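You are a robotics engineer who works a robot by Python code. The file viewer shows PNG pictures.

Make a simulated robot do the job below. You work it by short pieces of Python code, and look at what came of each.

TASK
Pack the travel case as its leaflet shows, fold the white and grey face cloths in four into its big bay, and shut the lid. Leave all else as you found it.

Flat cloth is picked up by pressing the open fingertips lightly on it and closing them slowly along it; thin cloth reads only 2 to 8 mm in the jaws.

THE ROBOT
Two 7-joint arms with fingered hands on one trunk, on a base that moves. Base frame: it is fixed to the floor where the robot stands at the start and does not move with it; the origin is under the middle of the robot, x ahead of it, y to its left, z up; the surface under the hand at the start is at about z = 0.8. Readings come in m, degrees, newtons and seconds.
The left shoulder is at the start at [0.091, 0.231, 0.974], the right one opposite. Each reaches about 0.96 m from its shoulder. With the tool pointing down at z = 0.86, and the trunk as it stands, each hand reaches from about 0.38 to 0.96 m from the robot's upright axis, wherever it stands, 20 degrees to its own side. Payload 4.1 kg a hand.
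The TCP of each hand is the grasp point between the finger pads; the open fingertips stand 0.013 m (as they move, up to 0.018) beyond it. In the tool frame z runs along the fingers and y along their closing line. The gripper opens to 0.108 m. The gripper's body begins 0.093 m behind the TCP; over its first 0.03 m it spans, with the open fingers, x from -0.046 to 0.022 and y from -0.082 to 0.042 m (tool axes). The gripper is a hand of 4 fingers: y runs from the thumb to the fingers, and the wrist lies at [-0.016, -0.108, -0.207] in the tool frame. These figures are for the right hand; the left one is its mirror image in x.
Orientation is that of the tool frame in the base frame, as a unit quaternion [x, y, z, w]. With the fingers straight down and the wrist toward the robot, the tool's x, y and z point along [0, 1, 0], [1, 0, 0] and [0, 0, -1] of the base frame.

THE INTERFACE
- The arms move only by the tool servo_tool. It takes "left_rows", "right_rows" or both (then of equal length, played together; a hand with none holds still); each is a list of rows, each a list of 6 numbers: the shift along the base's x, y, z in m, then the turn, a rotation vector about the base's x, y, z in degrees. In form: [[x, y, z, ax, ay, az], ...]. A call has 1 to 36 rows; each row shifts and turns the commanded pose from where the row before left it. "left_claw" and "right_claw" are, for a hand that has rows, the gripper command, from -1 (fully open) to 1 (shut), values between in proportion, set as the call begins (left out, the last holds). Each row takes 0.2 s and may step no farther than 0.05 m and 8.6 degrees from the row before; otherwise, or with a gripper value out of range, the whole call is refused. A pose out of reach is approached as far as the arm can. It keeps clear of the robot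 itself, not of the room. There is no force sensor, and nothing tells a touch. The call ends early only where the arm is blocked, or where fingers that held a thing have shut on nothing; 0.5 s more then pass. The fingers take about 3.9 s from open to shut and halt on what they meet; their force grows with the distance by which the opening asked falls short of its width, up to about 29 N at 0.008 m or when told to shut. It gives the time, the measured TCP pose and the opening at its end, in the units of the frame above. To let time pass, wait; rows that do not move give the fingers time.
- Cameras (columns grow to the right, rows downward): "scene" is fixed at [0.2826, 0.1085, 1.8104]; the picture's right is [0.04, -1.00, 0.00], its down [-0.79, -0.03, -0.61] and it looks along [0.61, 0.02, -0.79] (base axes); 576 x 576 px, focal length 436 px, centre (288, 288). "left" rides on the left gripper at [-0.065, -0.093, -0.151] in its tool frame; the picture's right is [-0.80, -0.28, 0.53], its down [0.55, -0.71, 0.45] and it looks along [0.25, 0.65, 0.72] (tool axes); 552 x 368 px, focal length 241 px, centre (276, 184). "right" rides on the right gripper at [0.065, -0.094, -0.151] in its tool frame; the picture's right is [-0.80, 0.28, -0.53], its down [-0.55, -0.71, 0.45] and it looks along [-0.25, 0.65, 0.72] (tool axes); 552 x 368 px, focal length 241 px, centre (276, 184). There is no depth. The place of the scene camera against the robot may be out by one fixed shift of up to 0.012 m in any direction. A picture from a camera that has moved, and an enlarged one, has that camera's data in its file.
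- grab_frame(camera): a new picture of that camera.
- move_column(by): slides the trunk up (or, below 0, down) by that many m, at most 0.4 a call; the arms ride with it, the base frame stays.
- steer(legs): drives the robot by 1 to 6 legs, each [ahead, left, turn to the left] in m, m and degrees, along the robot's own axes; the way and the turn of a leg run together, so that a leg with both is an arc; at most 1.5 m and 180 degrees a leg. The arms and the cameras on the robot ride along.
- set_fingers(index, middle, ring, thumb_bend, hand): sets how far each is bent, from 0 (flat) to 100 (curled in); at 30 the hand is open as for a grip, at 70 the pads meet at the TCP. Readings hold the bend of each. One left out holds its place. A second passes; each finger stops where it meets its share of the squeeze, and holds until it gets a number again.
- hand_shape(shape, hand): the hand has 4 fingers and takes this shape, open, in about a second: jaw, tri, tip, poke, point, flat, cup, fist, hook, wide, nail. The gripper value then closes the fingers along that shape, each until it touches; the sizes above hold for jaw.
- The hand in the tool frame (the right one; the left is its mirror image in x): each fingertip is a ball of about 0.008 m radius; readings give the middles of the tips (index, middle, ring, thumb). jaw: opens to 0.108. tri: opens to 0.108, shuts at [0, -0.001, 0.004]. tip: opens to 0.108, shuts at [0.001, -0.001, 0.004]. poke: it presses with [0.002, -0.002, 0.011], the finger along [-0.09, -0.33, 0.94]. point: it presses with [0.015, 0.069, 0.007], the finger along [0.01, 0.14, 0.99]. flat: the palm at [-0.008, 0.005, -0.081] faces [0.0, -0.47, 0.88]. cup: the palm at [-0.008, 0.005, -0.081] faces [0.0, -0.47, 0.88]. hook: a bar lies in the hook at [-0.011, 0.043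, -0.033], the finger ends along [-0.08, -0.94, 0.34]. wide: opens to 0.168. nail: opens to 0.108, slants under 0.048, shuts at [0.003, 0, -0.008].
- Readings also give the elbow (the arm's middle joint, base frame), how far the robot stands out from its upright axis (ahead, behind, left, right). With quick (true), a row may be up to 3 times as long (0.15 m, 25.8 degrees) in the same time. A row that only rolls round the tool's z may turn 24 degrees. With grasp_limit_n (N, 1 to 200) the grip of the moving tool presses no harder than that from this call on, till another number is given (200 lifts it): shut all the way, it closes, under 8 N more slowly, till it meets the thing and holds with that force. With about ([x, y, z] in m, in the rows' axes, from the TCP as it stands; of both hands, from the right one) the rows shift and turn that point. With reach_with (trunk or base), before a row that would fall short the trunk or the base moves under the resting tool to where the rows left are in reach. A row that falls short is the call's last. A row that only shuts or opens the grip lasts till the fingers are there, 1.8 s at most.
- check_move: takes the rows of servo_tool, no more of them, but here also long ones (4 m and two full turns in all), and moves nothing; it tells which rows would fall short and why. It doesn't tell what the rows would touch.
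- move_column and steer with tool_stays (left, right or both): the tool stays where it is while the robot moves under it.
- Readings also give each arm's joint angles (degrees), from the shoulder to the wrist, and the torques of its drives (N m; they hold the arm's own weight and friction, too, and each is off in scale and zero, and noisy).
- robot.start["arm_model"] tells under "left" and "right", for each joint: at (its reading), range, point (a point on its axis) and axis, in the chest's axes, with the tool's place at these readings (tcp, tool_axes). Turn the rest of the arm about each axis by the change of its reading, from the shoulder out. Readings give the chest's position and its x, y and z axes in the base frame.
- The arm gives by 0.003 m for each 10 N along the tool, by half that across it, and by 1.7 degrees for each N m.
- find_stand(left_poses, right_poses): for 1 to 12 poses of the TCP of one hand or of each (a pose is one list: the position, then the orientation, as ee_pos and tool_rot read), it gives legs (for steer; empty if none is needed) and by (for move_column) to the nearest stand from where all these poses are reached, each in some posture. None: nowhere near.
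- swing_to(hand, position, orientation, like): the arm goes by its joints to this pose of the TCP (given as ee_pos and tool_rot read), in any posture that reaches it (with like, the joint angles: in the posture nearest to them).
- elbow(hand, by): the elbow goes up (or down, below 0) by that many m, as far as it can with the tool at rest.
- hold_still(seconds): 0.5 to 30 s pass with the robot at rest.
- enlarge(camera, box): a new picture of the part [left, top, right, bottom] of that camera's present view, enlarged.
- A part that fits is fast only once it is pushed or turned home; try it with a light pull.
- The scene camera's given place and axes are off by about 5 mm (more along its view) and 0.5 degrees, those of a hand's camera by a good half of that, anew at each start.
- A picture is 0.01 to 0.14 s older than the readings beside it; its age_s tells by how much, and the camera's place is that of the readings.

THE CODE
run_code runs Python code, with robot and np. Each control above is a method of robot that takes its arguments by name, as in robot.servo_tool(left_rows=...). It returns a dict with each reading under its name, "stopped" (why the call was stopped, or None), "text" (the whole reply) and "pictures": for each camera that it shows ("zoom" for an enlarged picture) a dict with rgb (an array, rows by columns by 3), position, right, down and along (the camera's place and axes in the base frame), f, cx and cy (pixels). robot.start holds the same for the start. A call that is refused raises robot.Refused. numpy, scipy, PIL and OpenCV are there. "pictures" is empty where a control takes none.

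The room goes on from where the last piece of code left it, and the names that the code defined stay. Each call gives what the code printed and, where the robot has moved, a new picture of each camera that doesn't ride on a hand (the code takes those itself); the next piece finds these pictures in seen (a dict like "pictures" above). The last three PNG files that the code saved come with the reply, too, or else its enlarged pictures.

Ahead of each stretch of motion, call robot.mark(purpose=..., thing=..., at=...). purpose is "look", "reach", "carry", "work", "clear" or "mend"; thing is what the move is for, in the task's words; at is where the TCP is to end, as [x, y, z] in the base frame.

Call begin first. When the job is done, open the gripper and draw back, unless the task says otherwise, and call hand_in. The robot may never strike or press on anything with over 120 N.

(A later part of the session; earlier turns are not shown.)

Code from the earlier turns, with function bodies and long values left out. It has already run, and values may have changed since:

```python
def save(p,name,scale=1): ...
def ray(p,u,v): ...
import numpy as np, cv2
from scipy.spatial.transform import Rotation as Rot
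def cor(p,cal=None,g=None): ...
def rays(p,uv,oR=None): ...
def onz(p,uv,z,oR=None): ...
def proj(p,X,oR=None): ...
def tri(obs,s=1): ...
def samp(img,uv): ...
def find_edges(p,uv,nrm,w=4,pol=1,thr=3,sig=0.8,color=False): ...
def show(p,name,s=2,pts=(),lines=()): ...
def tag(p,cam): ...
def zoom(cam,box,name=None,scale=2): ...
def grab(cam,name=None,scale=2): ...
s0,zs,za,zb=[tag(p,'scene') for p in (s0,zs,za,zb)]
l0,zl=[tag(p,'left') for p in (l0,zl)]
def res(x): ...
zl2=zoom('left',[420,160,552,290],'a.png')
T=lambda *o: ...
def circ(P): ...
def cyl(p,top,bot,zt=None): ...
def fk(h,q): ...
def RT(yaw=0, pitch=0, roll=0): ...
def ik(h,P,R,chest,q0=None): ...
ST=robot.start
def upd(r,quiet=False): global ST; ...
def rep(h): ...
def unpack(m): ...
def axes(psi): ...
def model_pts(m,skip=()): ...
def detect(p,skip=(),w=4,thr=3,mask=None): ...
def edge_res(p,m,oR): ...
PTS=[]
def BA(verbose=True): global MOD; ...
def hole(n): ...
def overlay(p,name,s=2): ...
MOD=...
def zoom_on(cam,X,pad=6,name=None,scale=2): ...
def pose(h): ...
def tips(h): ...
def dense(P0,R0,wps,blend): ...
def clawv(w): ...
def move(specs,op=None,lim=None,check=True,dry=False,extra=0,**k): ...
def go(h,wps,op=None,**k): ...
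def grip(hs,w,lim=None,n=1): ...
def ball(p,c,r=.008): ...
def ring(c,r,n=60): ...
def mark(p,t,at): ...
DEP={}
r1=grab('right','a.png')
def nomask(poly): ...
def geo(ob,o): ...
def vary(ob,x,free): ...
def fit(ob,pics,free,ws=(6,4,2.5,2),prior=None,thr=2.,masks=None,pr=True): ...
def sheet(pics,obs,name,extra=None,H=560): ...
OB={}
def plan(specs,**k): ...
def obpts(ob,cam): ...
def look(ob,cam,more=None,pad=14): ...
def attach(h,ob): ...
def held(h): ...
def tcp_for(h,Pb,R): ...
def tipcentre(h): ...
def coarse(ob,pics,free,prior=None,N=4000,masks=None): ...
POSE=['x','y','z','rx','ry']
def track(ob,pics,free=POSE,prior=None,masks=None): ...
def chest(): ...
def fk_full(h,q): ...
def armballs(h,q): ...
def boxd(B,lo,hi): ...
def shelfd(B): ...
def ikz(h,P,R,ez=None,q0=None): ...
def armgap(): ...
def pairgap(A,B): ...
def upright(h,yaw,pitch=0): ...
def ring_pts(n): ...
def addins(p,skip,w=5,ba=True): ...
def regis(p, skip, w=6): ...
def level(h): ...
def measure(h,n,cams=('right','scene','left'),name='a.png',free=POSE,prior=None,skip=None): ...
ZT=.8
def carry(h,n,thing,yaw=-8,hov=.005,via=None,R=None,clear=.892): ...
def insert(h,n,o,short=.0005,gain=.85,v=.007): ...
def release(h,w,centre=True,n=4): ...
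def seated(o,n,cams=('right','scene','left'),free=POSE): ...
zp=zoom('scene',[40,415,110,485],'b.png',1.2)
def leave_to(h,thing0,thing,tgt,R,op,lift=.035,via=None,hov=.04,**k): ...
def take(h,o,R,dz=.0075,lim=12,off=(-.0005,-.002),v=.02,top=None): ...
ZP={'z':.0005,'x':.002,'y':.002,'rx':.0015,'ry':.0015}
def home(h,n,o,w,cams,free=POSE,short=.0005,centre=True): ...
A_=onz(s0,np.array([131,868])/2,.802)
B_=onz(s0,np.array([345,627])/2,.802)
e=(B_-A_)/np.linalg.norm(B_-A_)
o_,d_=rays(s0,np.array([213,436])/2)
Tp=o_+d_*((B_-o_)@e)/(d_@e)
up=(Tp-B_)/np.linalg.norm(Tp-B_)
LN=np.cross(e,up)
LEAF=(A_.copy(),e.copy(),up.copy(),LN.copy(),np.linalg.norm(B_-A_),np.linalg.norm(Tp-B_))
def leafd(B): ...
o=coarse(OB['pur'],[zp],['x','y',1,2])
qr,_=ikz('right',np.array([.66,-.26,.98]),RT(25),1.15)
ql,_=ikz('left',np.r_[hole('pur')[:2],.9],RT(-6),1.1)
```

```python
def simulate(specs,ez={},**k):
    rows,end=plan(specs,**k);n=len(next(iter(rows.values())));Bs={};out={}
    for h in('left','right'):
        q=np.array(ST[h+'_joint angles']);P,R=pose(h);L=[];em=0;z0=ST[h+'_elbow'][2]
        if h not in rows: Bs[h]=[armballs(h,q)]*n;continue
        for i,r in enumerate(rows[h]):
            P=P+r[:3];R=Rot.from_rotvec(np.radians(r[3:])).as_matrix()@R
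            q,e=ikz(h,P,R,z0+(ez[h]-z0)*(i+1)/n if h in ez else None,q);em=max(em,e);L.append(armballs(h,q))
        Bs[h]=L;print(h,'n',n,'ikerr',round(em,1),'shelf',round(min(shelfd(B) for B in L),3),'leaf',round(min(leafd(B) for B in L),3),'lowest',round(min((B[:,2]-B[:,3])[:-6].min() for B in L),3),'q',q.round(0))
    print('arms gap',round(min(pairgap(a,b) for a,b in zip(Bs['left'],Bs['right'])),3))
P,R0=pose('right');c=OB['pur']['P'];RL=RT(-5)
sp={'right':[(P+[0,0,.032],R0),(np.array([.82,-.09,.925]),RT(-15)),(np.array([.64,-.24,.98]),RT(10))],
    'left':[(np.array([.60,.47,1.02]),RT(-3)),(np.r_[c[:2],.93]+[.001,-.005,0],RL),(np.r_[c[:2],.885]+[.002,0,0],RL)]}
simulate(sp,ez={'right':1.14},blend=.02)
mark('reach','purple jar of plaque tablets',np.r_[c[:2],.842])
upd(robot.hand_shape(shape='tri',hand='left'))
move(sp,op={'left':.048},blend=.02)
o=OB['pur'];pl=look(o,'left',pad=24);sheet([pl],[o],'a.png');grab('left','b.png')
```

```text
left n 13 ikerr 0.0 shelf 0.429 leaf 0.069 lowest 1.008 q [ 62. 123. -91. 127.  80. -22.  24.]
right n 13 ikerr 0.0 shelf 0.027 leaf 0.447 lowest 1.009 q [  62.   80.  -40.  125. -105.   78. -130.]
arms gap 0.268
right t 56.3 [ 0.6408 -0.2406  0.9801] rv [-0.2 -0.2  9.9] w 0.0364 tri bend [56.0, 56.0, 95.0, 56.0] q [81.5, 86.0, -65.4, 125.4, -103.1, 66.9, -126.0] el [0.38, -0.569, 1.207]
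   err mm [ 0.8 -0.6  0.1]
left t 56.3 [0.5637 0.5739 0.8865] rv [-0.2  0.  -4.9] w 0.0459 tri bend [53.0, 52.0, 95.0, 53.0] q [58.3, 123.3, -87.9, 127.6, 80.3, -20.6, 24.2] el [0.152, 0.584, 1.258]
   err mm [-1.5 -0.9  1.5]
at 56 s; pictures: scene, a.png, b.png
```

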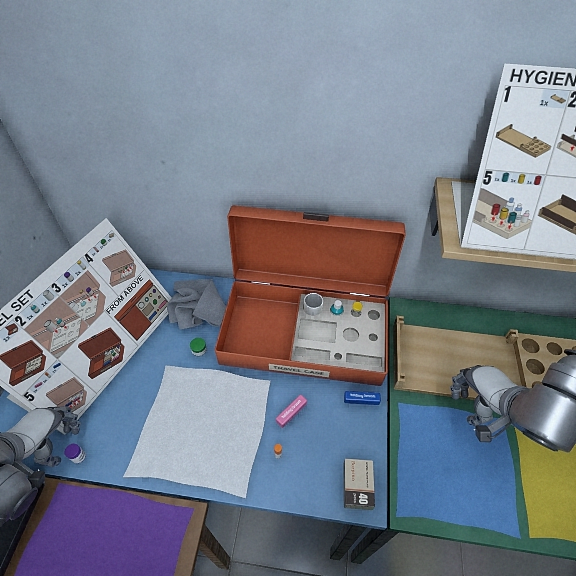

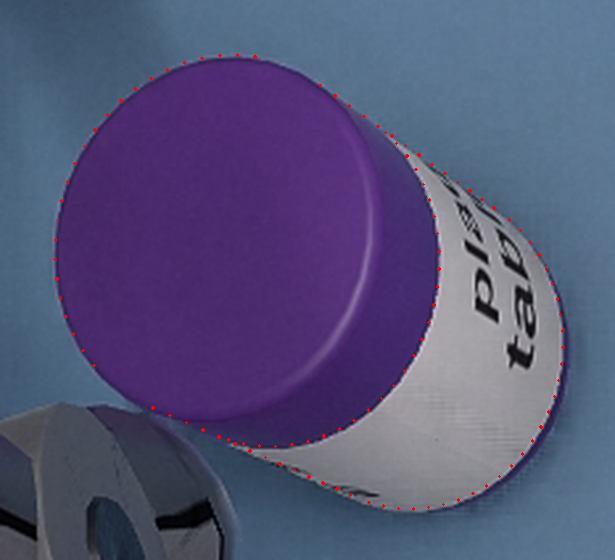

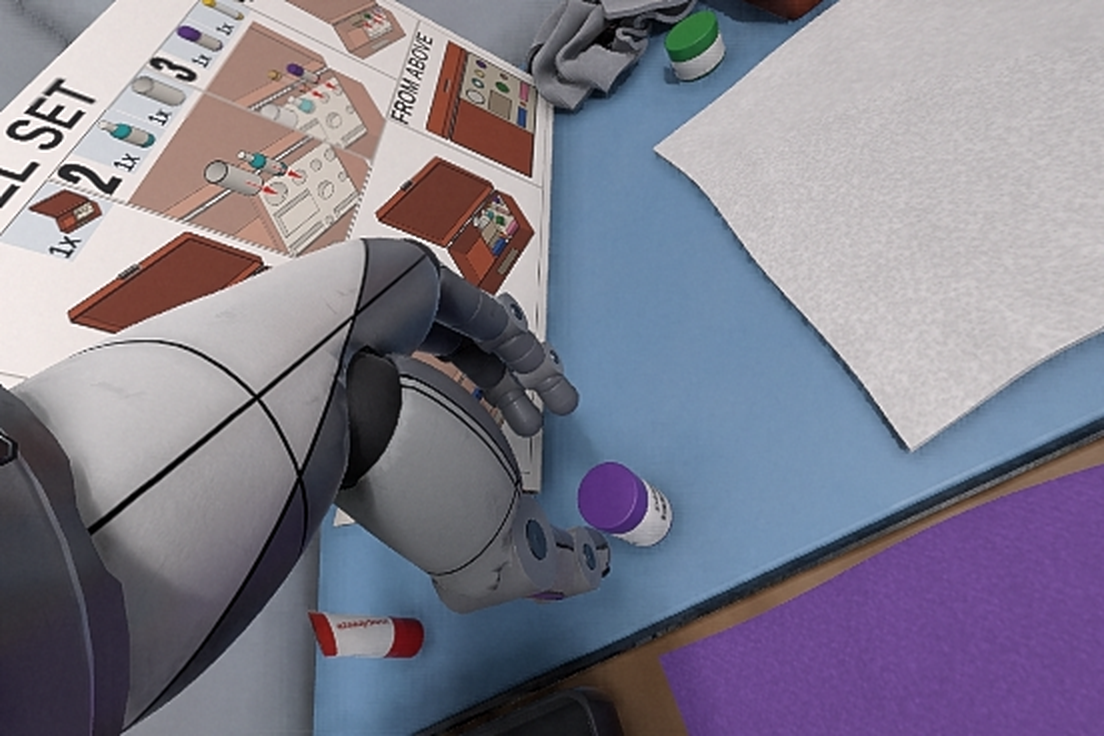

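```python
tl=zoom('left',[130,280,240,355],'a.png',1.6)
gl=zoom('left',[245,0,375,70],'b.png',2)
zoom('scene',[70,320,135,385],'c.png',1.3)
zg=zoom('scene',[173,322,223,372]);zgrey=zoom('scene',[155,265,235,345]);lfull=grab('left');sfull=grab('scene');zw=zoom('scene',[115,350,280,515])
zt_=zoom('scene',[0,400,110,510]) 
```

```text
at 56 s; pictures: a.png, b.png, c.png
```

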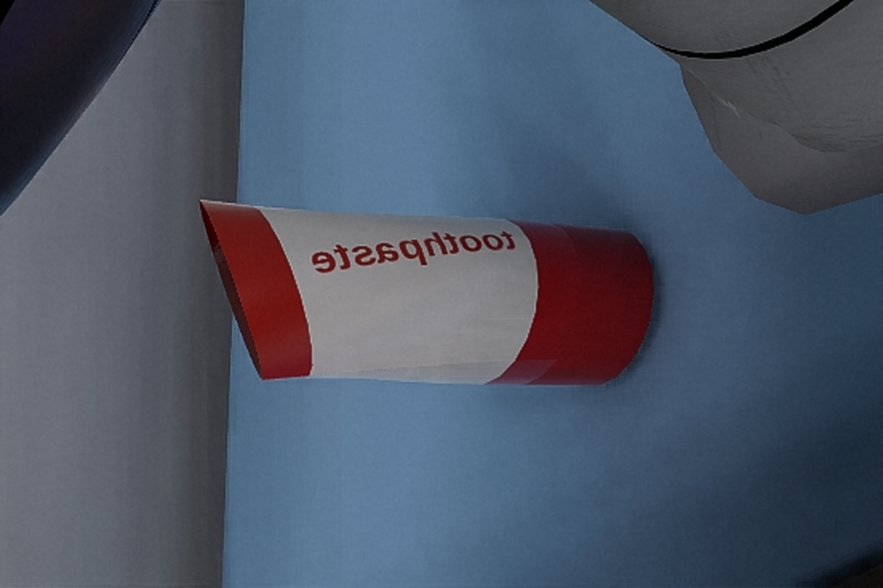

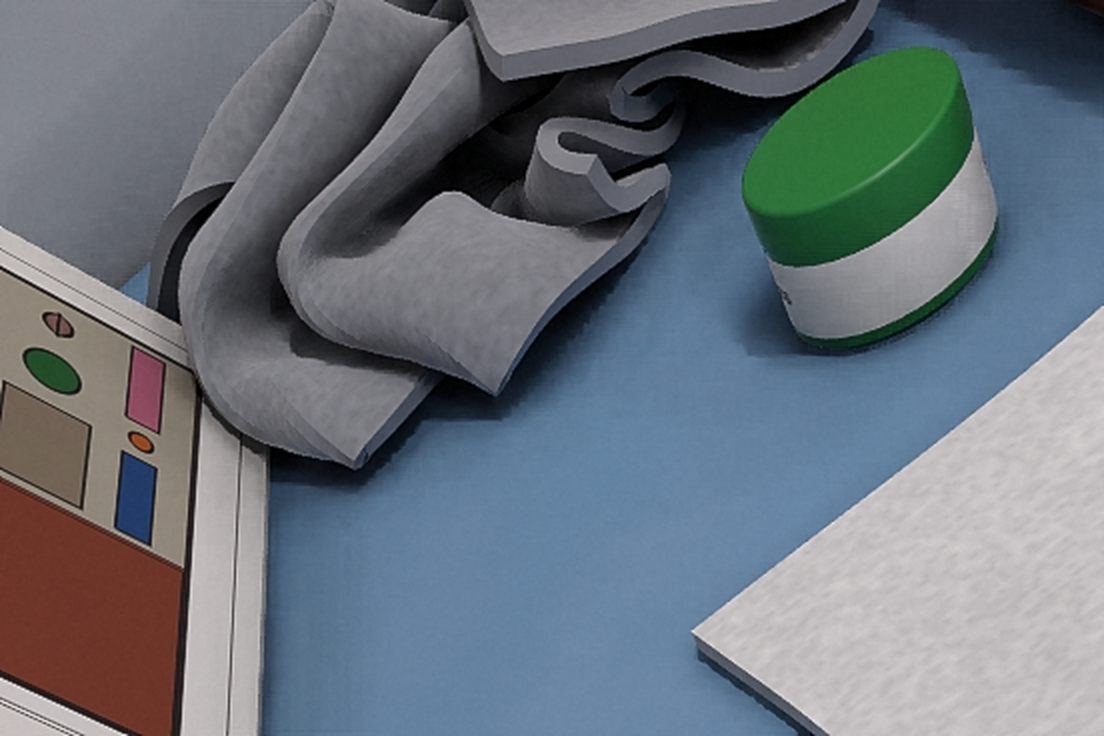

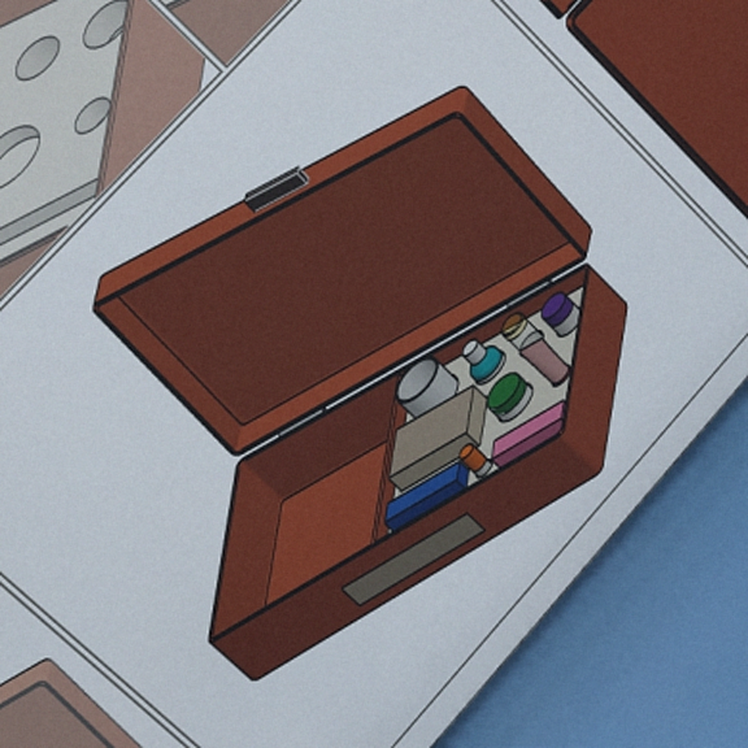

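```python
o=fit(OB['pur'],[zp,pl],['x','y',0,1,2,3],ws=(4,3,2));OB['pur']=o
take('left',o,RT(-5),dz=.009)
ps=[look(o,'left',pad=20),look(o,'scene')];o=track(o,ps,prior={'z':.0005});sheet(ps,[o],'b.png');attach('left',o)
R=upright('left',-12);H_=hole('pur');P,_=pose('left')
wps=[(P+[0,-.005,.085],None),(np.array([.66,.30,.945]),RT(-12)),(tcp_for('left',[.82,-.04,.892],R),R),(tcp_for('left',np.r_[H_[:2]+[-.004,0],.878],R),R),(tcp_for('left',H_+[0,0,.005],R),R)]
simulate({'left':wps},ez={'left':1.13},blend=.03)
```

```text
fit P [0.5633 0.5751 0.8   ] rot [0. 0. 0.] d [0.0148 0.0454 0.0324 0.0033] moved {'x': 0.1, 'y': 0.3, 0: 0.0, 1: -0.6, 2: -0.7, 3: -0.7} n [106, 103]
left t 57.5 [0.565  0.5746 0.8398] rv [ 0.2  0.2 -4.9] w 0.0459 tri bend [53.0, 52.0, 95.0, 53.0] q [56.5, 119.1, -95.8, 125.5, 59.8, -14.1, 39.9] el [0.174, 0.593, 1.243]
   err mm [-0.3  0.1 -0.2]
left t 59.4 [0.565  0.5744 0.8403] rv [ 0.2  0.2 -4.9] w 0.0218 tri bend [61.0, 61.0, 98.0, 62.0] q [56.6, 119.1, -95.8, 125.5, 59.9, -14.1, 39.8] el [0.173, 0.593, 1.243]
   tips [[-0.0096, 0.0189, 0.0052], [0.0094, 0.02, 0.0045], [0.0271, -0.0082, -0.0652], [0.0012, -0.0199, 0.0027]]
fit P [0.5643 0.575  0.8003] rot [0.8 0.8 0. ] d [0.0148 0.0454 0.0324 0.0033] moved {'x': 0.0, 'y': 0.1, 'z': 0.2, 'rx': 0.3, 'ry': -0.1} n [72, 90]
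left n 24 ikerr 0.0 shelf 0.075 leaf 0.059 lowest 0.978 q [ 93.  15. -89.  58.  68. -55.  62.]
arms gap 0.123
at 59 s; pictures: scene, b.png
```

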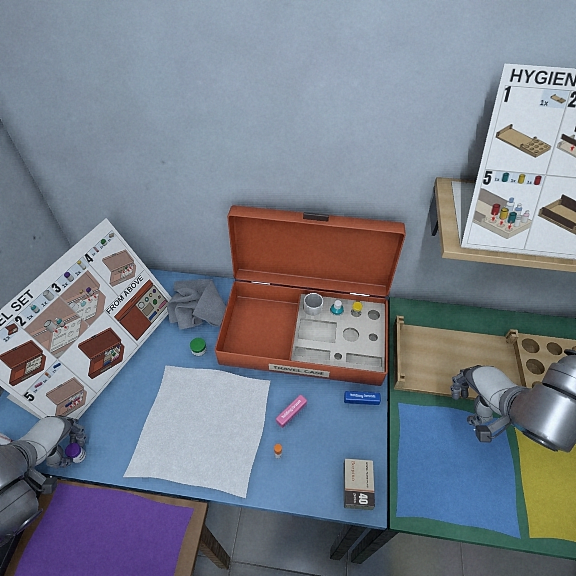

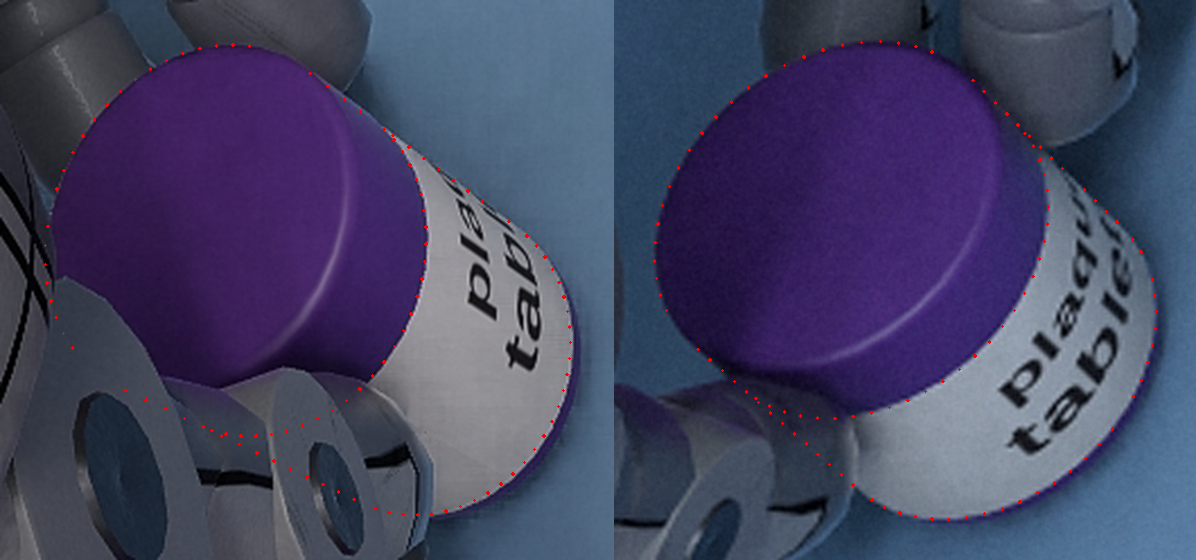

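```python
R=upright('left',-5)
wps=[(P+[0,-.005,.085],None),(np.array([.66,.30,.945]),RT(-5)),(tcp_for('left',[.82,-.045,.892],R),R),(tcp_for('left',np.r_[H_[:2]+[-.004,0],.878],R),R),(tcp_for('left',H_+[0,0,.005],R),R)]
mark('carry','purple jar of plaque tablets',tcp_for('left',H_-[0,0,DEP['pur']],R))
go('left',wps,blend=.03);print('shelf',shelfd(armballs('left',ST['left_joint angles'])),armgap())
SK=('cup','mw','yel','pur')
p=zoom_on('left',model_pts(MOD,SK)[0]);addins(p,SK)
regis(zoom_on('right',model_pts(MOD,SK)[0]),SK)
o=measure('left','pur',prior=ZP);grab('left','b.png',1.5)
```

```text
left t 64.7 [ 0.944  -0.1057  0.8942] rv [-0.6 -0.9 -5.3] w 0.0221 tri bend [62.0, 62.0, 100.0, 62.0] q [89.9, 13.6, -80.4, 58.4, 58.2, -63.9, 67.1] el [0.598, 0.177, 1.105]
   err mm [ 1.3 -1.3 -0.3]
shelf 0.07738383527680229 0.11289751048823413
edges 83
scene [ 0.25  0.44 -0.15] [2.8 7.1 2.8] sd [2.  2.  2.1]
left [-0.35  0.01 -0.11] [-1.2  0.4  0.6] sd [1.4 1.4 1.8]
right [0.15 0.12 0.11] [1.4 0.2 1.5] sd [1.4 1.4 1.8]
grp {'l0': ([0.01, 0.03, 0.0], [0.3, -0.0, 0.1]), 'l2': ([0.0, 0.01, 0.01], [0.0, 0.0, 0.1]), 'l28': ([-0.0, 0.01, 0.01], [-0.1, 0.1, -0.1]), 'r0': ([-0.02, -0.01, 0.02], [0.0, -0.1, 0.1]), 'r2': ([-0.01, -0.01, -0.0], [-0.0, -0.1, 0.0]), 'r4': ([0.01, -0.01, 0.01], [0.0, 0.2, -0.0]), 'r7': ([0.0, 0.0, -0.01], [-0.0, -0.1, -0.0])}
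med [0.11, 0.08, 0.07, 0.07, 0.06, 0.09, 0.06, 0.06]
psi -5.93 zt 0.8497 sd [1.8 1.6 1.4]
{'cup': [0.9595, 0.0577, 0.0261], 'mw': [0.9529, -0.0069, 0.0182], 'yel': [0.9476, -0.0576, 0.0142], 'pur': [0.9427, -0.1044, 0.0162], 'grn': [0.8789, -0.0405, 0.0212], 'tube': [0.8731, -0.0971, 0.0117], 'org': [0.8142, -0.0056, 0.0097]} {'box': [0.8878, 0.045, 0.0318, 0.0478], 'blu': [0.8207, 0.058, 0.0133, 0.0443], 'pnk': [0.8075, -0.0692, 0.0134, 0.0443]}
regis 290 [ 0.01 -0.01  0.02] [ 0.1  0.2 -0. ] 0.11
fit P [ 0.9431 -0.1049  0.8549] rot [ 1.1 -0.3 -0.3] d [0.0148 0.0454 0.0324 0.0033] moved {'x': 0.0, 'y': -0.0, 'z': 0.2, 'rx': -0.2, 'ry': -0.2} n [87, 51, 73]
offset mm [ 0.4 -0.5  5.2] tilt deg [-0.3 -1.1] yaw -0.3
at 65 s; pictures: scene, a.png, b.png
```

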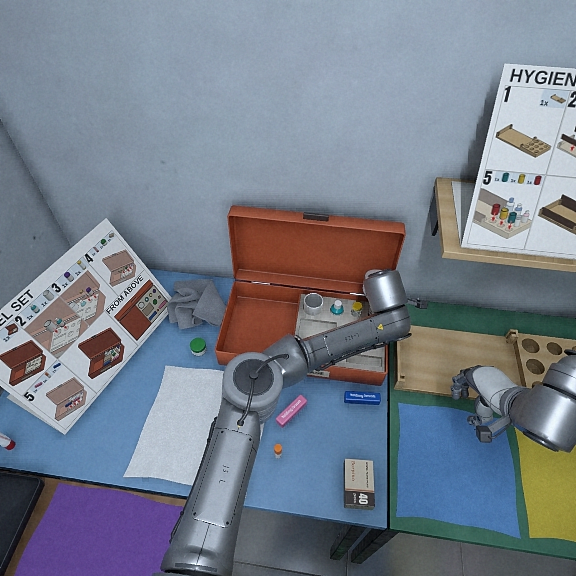

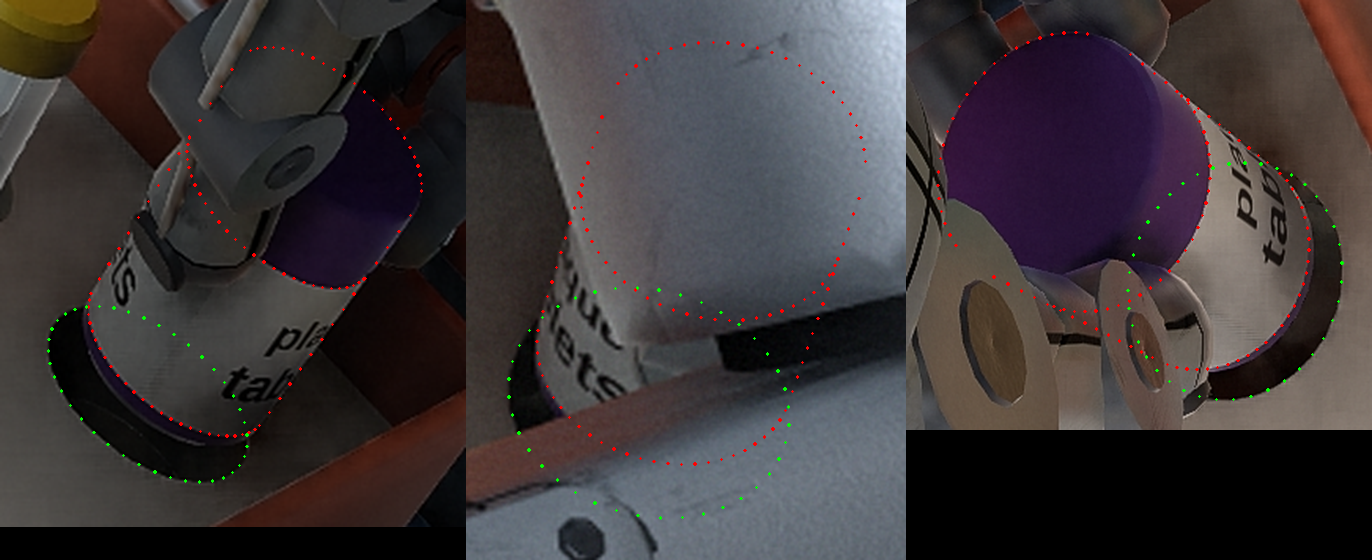

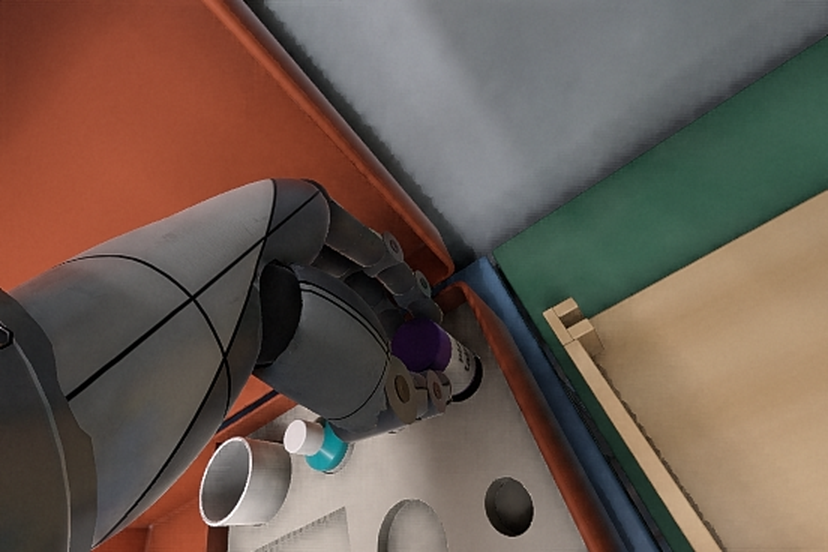

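```python
home('left','pur',o,.038,('right','left'))
zt_=zoom('scene',[0,415,50,465],'b.png',1)
c,r_=circ(onz(tl,np.array([(637,236),(654,280),(648,325),(628,363),(604,383)])/1.6,ZT));print(c,r_)
for z in (.855,.86,.865,.87,.875):
    X=onz(tl,np.array([(201,200),(262,379)])/1.6,z);print(z,X.mean(0),np.linalg.norm(X[0]-X[1]),np.degrees(np.arctan2(*(X[0]-X[1])[1::-1])))
print(onz(tl,np.array([(245,0),(222,585)])/1.6,ZT))
```

```text
left t 66.9 [ 0.9428 -0.1034  0.872 ] rv [-0.5 -1.  -5.3] w 0.0224 tri bend [62.0, 62.0, 100.0, 62.0] q [87.9, 13.5, -80.9, 58.9, 56.1, -62.7, 68.3] el [0.598, 0.181, 1.091]
   z err mm -0.2
fit P [ 0.9423 -0.1036  0.8327] rot [-0.2 -0.5 -0.3] d [0.0148 0.0454 0.0324 0.0033] moved {'x': -0.2, 'y': -0.3, 'z': 0.1, 'rx': -0.6, 'ry': 0.1} n [49, 58]
depth mm [ -0.4   0.8 -17. ] of 0.017299999999999982
left t 68.9 [ 0.9422 -0.1031  0.8715] rv [-0.5 -1.  -5.3] w 0.0377 tri bend [55.0, 56.0, 95.0, 56.0] q [87.8, 13.6, -81.0, 59.1, 56.1, -62.8, 68.4] el [0.598, 0.182, 1.0909]
   tips [[-0.0098, 0.0273, 0.0057], [0.0097, 0.0256, 0.0037], [0.027, -0.0077, -0.0601], [0.0014, -0.0273, 0.0034]]
fit P [ 0.9428 -0.1032  0.8328] rot [ 0.3 -0.7 -0.3] d [0.0148 0.0454 0.0324 0.0033] moved {'x': 0.1, 'y': -0.3, 'z': 0.3, 'rx': -0.4, 'ry': -0.4} n [56, 46, 76]
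offset mm [0.1 1.2 0.5] tilt [-0.7 -0.3] yaw -0.3
[0.5822 0.739 ] 0.010693230471859386
0.855 [0.5885 0.7516 0.855 ] 0.03128695732277006 20.90366343392619
0.86 [0.5852 0.7452 0.86  ] 0.03042879553475542 20.90366343392618
0.865 [0.5818 0.7388 0.865 ] 0.02957063374674053 20.90366343392612
0.87 [0.5785 0.7324 0.87  ] 0.028712471958725748 20.903663433925978
0.875 [0.5751 0.726  0.875 ] 0.027854310170711043 20.90366343392625
[[0.6768 0.8158 0.8   ]
 [0.5799 0.8257 0.8   ]]
at 69 s; pictures: scene, a.png, b.png
```

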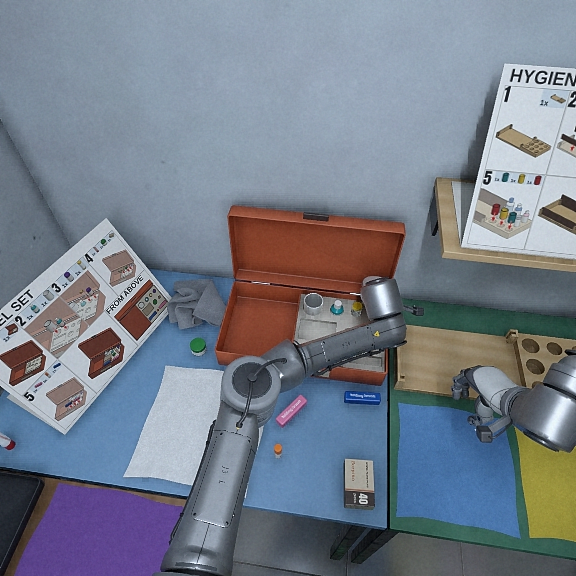

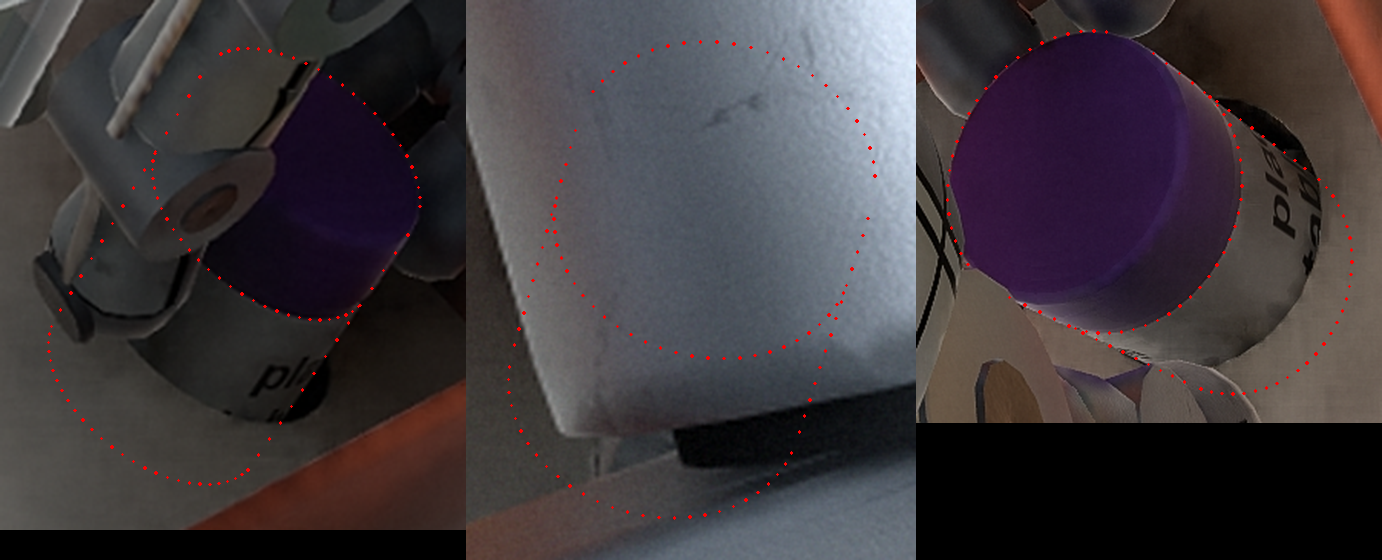

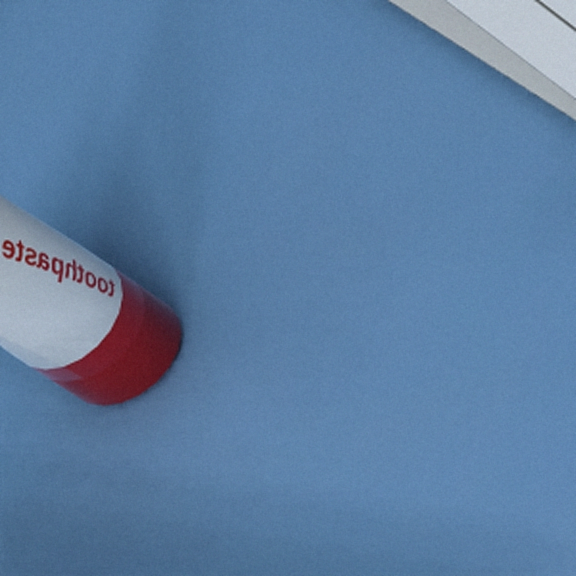

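```python
OB['tube']=dict(kind='lathe',P=np.array([.5822,.739,ZT]),R=np.eye(3),d=np.array([.0105,.065,.017]),
  f=lambda d:([(d[0],.0005,'front'),(d[0],d[2],'front')],[(d[0],.002,.011)]))
o=coarse(OB['tube'],[tl,zt_],['x','y',2],prior={'x':.001,'y':.001});o=fit(o,[tl,zt_],['x','y',0,2],ws=(4,3,2),thr=1);sheet([tl,zt_],[o],'a.png');OB['tube']=o
P,R0=pose('left');RL=RT(55);c=o['P']
wps=[(P+[0,0,.04],R0),(np.array([.80,0.02,.935]),RT(0)),(np.array([.60,.42,.95]),RT(25)),(np.array([.565,.66,.935]),RT(48)),(np.r_[c[:2],.925],RL),(np.r_[c[:2],.895],RL)]
simulate({'left':wps},ez={'left':1.23},blend=.04)
go('left',wps,blend=.04,dry=True)
```

```text
fit P [0.5814 0.7383 0.8   ] rot [0. 0. 0.] d [0.0103 0.065  0.0225] moved {'x': -0.1, 'y': 0.2, 0: -0.2, 2: -0.7} n [67, 55]
left n 27 ikerr 2.5 shelf 0.078 leaf 0.035 lowest 1.002 q [-66. 103.  42. 104.  59. -52.  82.]
arms gap 0.116
27 left hand would fall short: row 17 (row 17: joint 4, 6 at its end (1 is at the shoulder); short by 0.03 m and 2.0 degrees; another posture of the arm reaches the last pose; with reach_with the robot looks for a place from which the rows are in reach)
left fingertips at the last pose, as now bent (base frame): [[0.605, 0.755, 0.89], [0.588, 0.765, 0.891], [0.555, 0.748, 0.955], [0.564, 0.717, 0.892]]
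at 69 s; pictures: scene, a.png
```

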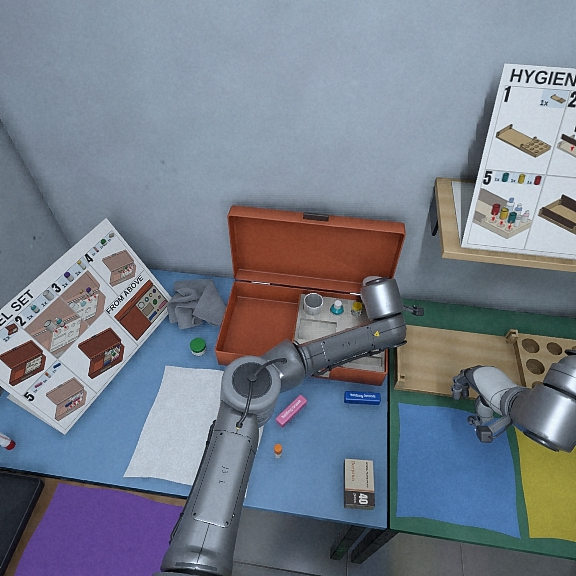

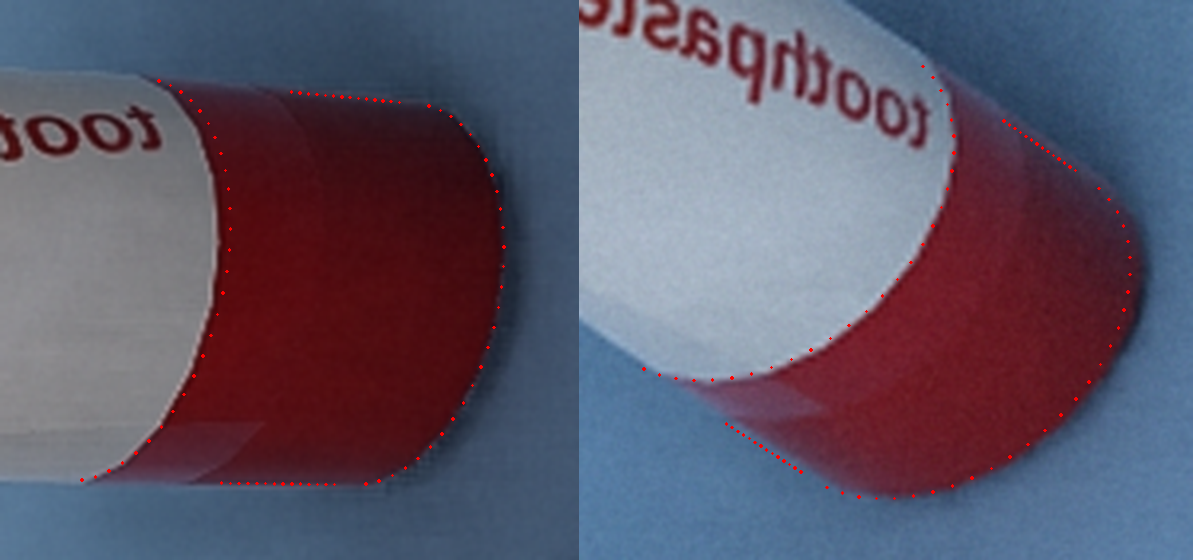

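```python
RL=RT(45)
wps=[(P+[0,0,.04],R0),(np.array([.80,0.04,.935]),RT(-10)),(np.array([.66,.36,.94]),RT(-12)),(np.array([.575,.58,.935]),RT(5)),(np.array([.572,.70,.925]),RT(35)),(np.r_[c[:2],.915],RL),(np.r_[c[:2],.895],RL)]
simulate({'left':wps},ez={'left':1.23},blend=.04)
go('left',wps,blend=.04,dry=True)
```

```text
left n 29 ikerr 0.0 shelf 0.08 leaf 0.021 lowest 1.007 q [  69.  117. -100.  109.   60.  -39.   75.]
arms gap 0.116
29 every row is in reach
left fingertips at the last pose, as now bent (base frame): [[0.607, 0.75, 0.891], [0.593, 0.763, 0.892], [0.557, 0.753, 0.956], [0.56, 0.721, 0.893]]
at 69 s; pictures: scene
```

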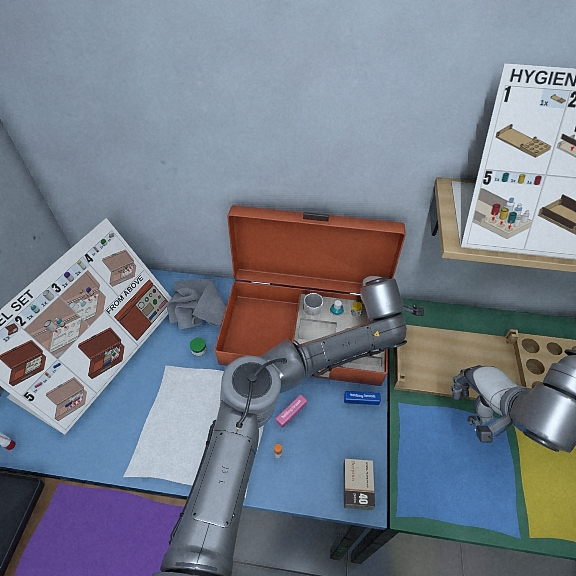

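```python
wps=[(P+[0,0,.04],R0),(np.array([.80,0.04,.935]),RT(-10)),(np.array([.66,.36,.94]),RT(-12)),(np.array([.56,.58,.925]),RT(0)),(np.array([.55,.70,.915]),RT(28)),(np.r_[c[:2],.908],RL),(np.r_[c[:2],.892],RL)]
simulate({'left':wps},ez={'left':1.23},blend=.04)
mark('reach','toothpaste tube',np.r_[c[:2],.831])
go('left',wps,blend=.04,op=.042)
o=OB['tube'];pt=look(o,'left',ring(o['P']+[0,0,.065],.015),pad=14)
cr=np.array([np.cos(np.radians(21)),np.sin(np.radians(21)),0])*.0148
sheet([pt],[o],'a.png',extra=[(o['P']+[0,0,.065]+np.linspace(-1,1,9)[:,None]*cr,'lime')]);grab('left','b.png',1.5)
```

```text
left n 29 ikerr 0.0 shelf 0.08 leaf 0.036 lowest 1.007 q [ 68. 117. -99. 109.  60. -38.  75.]
arms gap 0.116
left t 75.9 [0.5809 0.7386 0.8931] rv [ 0.1  0.2 45. ] w 0.0408 tri bend [54.0, 55.0, 95.0, 55.0] q [56.4, 117.2, -88.7, 109.2, 60.2, -37.3, 76.6] el [0.186, 0.595, 1.24]
   err mm [-0.5  0.3  1.1]
at 76 s; pictures: scene, a.png, b.png
```

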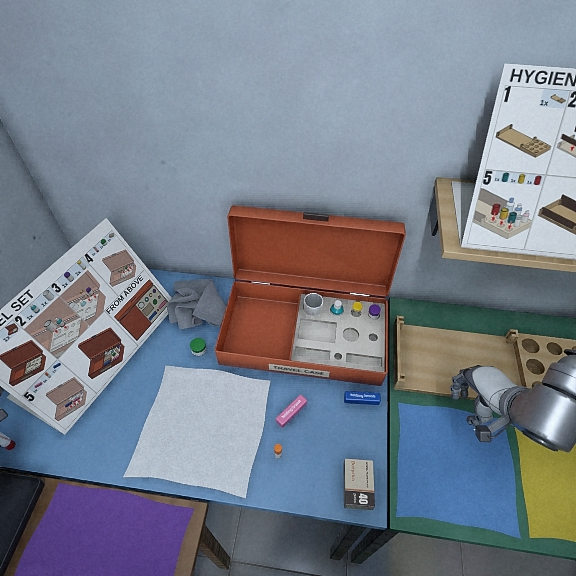

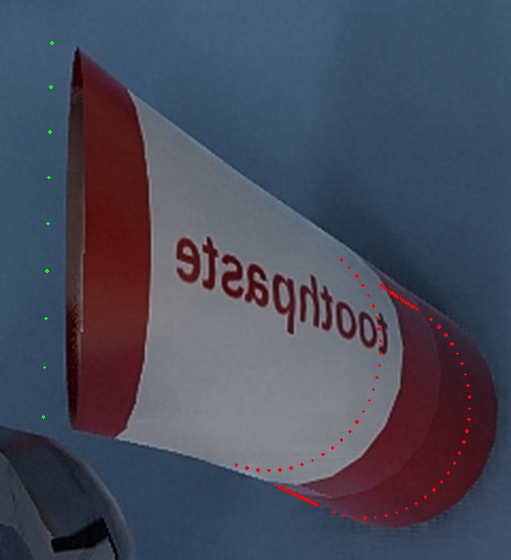

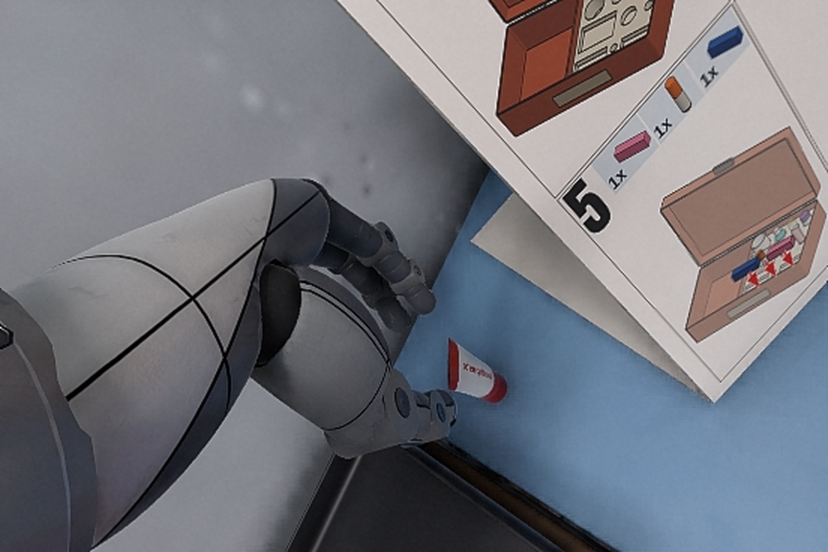

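```python
ql=zoom('left',[300,140,500,280],'a.png',2);qs=zoom('scene',[0,360,90,450],'b.png',1.5);save(pt,'c.png',1.5)
```

```text
at 76 s; pictures: a.png, b.png, c.png
```

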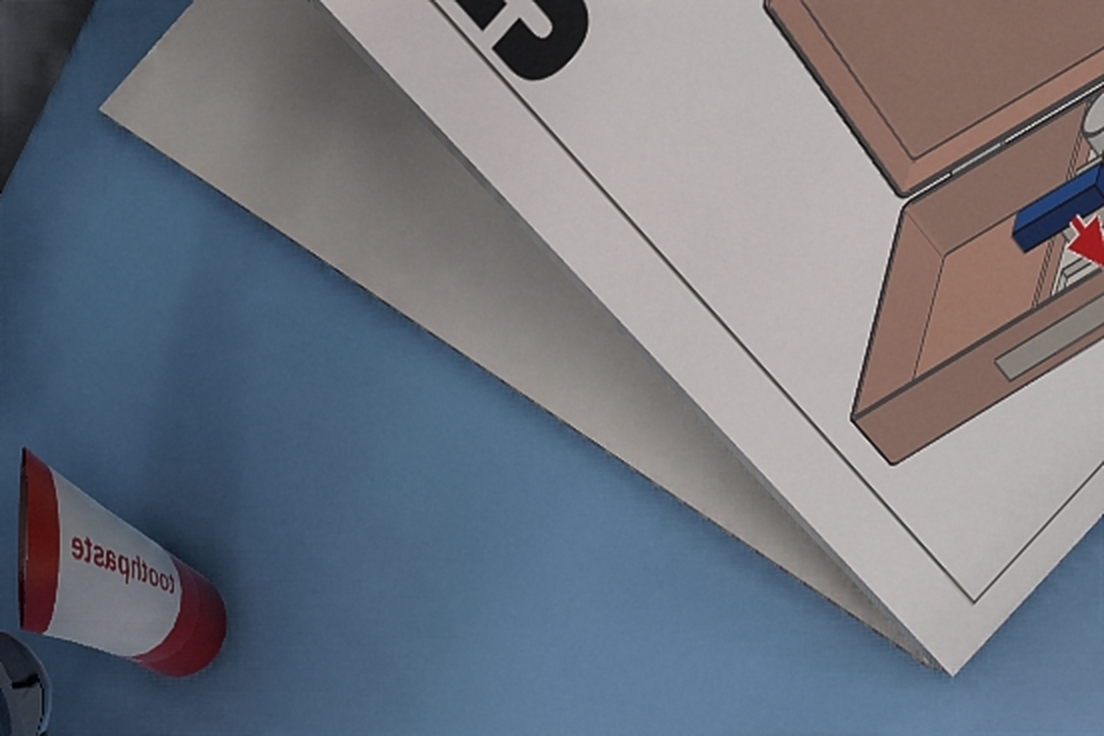

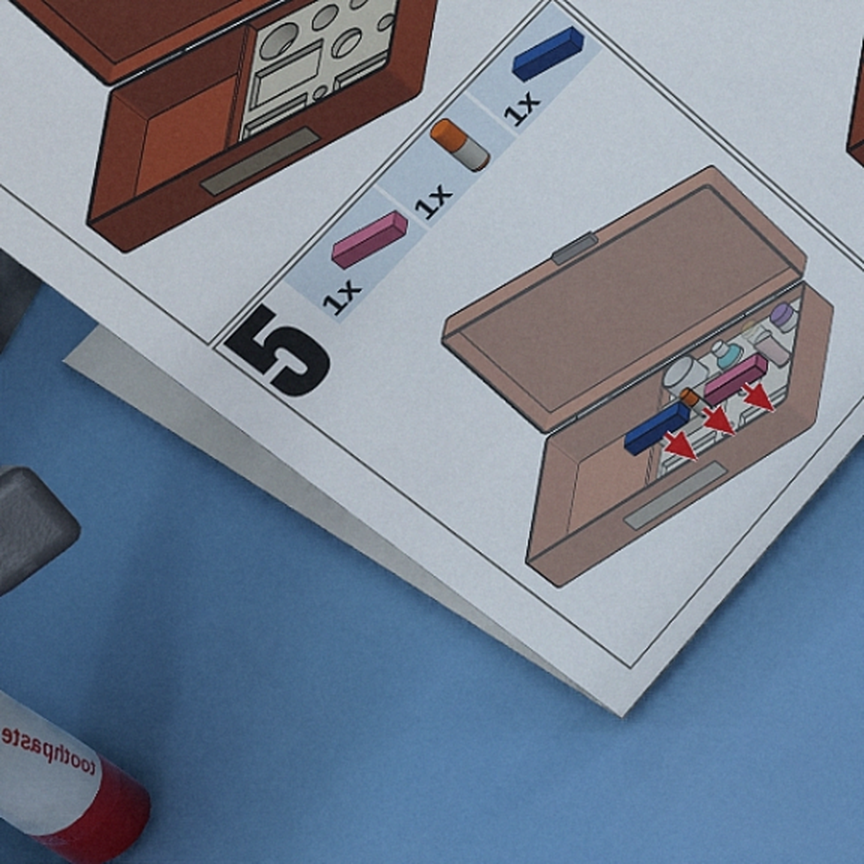

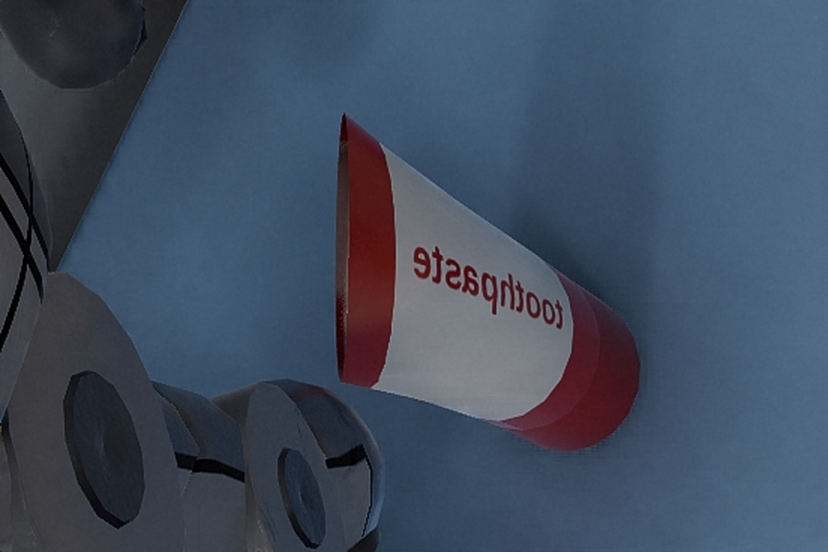

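```python
def pt_(p,u,v,s): return (p,u/s,v/s)
PTS+=[[pt_(ql,953,677,2),pt_(qs,623,717,1.5),pt_(lfull,541,491.5,2)],[pt_(ql,100,108,2),pt_(qs,62.5,362,1.5),pt_(lfull,333.5,524,2)],[pt_(ql,975,602,2),pt_(qs,630,666,1.5)],
 [pt_(ql,892,464,2),pt_(qs,558,587,1.5)],[pt_(ql,1009,380,2),pt_(qs,636,530,1.5)],[pt_(pt,345,113,1.5),pt_(tl,201,200,1.6)],[pt_(pt,341,381,1.5),pt_(tl,262,379,1.6)],
 [pt_(l0,786,364,2),pt_(zl2,204,123,2),pt_(zb,369,998,2),pt_(r1,262,147,2)]]
for t in PTS: print(tri(t))
BA()
for t in PTS: print(tri(t))
o=fit(OB['tube'],[tl,zt_,pt],['x','y','z',0,2],ws=(10,7,4,3,2),thr=1);sheet([tl,zt_,pt],[o],'a.png')
```

```text
(array([0.6084, 0.6207, 0.8066]), [0.9, 0.5, 1.1])
(array([0.692 , 0.7919, 0.8062]), [0.9, 1.0, 0.2])
(array([0.618 , 0.6191, 0.8156]), [0.1, 0.1])
(array([0.6276, 0.6299, 0.8399]), [0.1, 0.1])
(array([0.6439, 0.6193, 0.8346]), [0.1, 0.1])
(array([0.5945, 0.7404, 0.8672]), [0.9, 0.9])
(array([0.567 , 0.7295, 0.8675]), [0.8, 0.8])
(array([0.7634, 0.16  , 0.8044]), [0.3, 0.2, 0.5, 0.3])
scene [ 0.25  0.46 -0.18] [2.4 6.6 4. ] sd [1.7 1.8 1.6]
left [-0.36  0.   -0.13] [-1.6 -0.4  1.9] sd [1.2 1.1 1.4]
right [0.16 0.12 0.09] [ 1.4 -0.6  2.6] sd [1.2 1.  1.5]
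grp {'l2': ([-0.0, 0.02, -0.0], [-0.1, -0.0, 0.0]), 'l25': ([0.0, -0.02, -0.01], [0.3, -0.1, 0.0]), 'l28': ([-0.0, 0.01, 0.01], [-0.2, 0.0, -0.1]), 'l31': ([0.0, 0.0, 0.02], [-0.1, 0.2, 0.1]), 'r0': ([-0.02, -0.01, 0.02], [0.1, -0.2, 0.1]), 'r2': ([-0.01, -0.01, -0.0], [0.0, -0.1, 0.1]), 'r4': ([0.01, -0.0, -0.0], [0.1, 0.1, -0.1]), 'r7': ([0.01, 0.0, -0.0], [-0.0, 0.1, -0.0])}
med [0.11, 0.08, 0.07, 0.06, 0.06, 0.09, 0.07, 0.07]
psi -5.91 zt 0.8492 sd [1.7 1.  1.1]
{'cup': [0.9608, 0.0578, 0.0261], 'mw': [0.9542, -0.0069, 0.0182], 'yel': [0.949, -0.0576, 0.0142], 'pur': [0.9441, -0.1043, 0.0162], 'grn': [0.8803, -0.0404, 0.0212], 'tube': [0.8744, -0.0971, 0.0117], 'org': [0.8156, -0.0056, 0.0097]} {'box': [0.8891, 0.0451, 0.0318, 0.0478], 'blu': [0.822, 0.0581, 0.0133, 0.0443], 'pnk': [0.8089, -0.0692, 0.0134, 0.0443]}
(array([0.6102, 0.6215, 0.8048]), [0.1, 0.2, 0.1])
(array([0.6929, 0.7919, 0.8063]), [0.3, 0.5, 0.8])
(array([0.6199, 0.6204, 0.8122]), [0.1, 0.1])
(array([0.6297, 0.6314, 0.8362]), [0.0, 0.0])
(array([0.6461, 0.6207, 0.8312]), [0.0, 0.0])
(array([0.5959, 0.7412, 0.8668]), [0.0, 0.0])
(array([0.5684, 0.7303, 0.8672]), [0.0, 0.0])
(array([0.7647, 0.1601, 0.8039]), [0.3, 0.2, 0.5, 0.3])
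fit P [0.5821 0.7361 0.802 ] rot [0. 0. 0.] d [0.0103 0.065  0.0231] moved {'x': 0.7, 'y': -2.2, 'z': 2.0, 0: -0.1, 2: 0.6} n [82, 46, 64]
at 76 s; pictures: a.png
```

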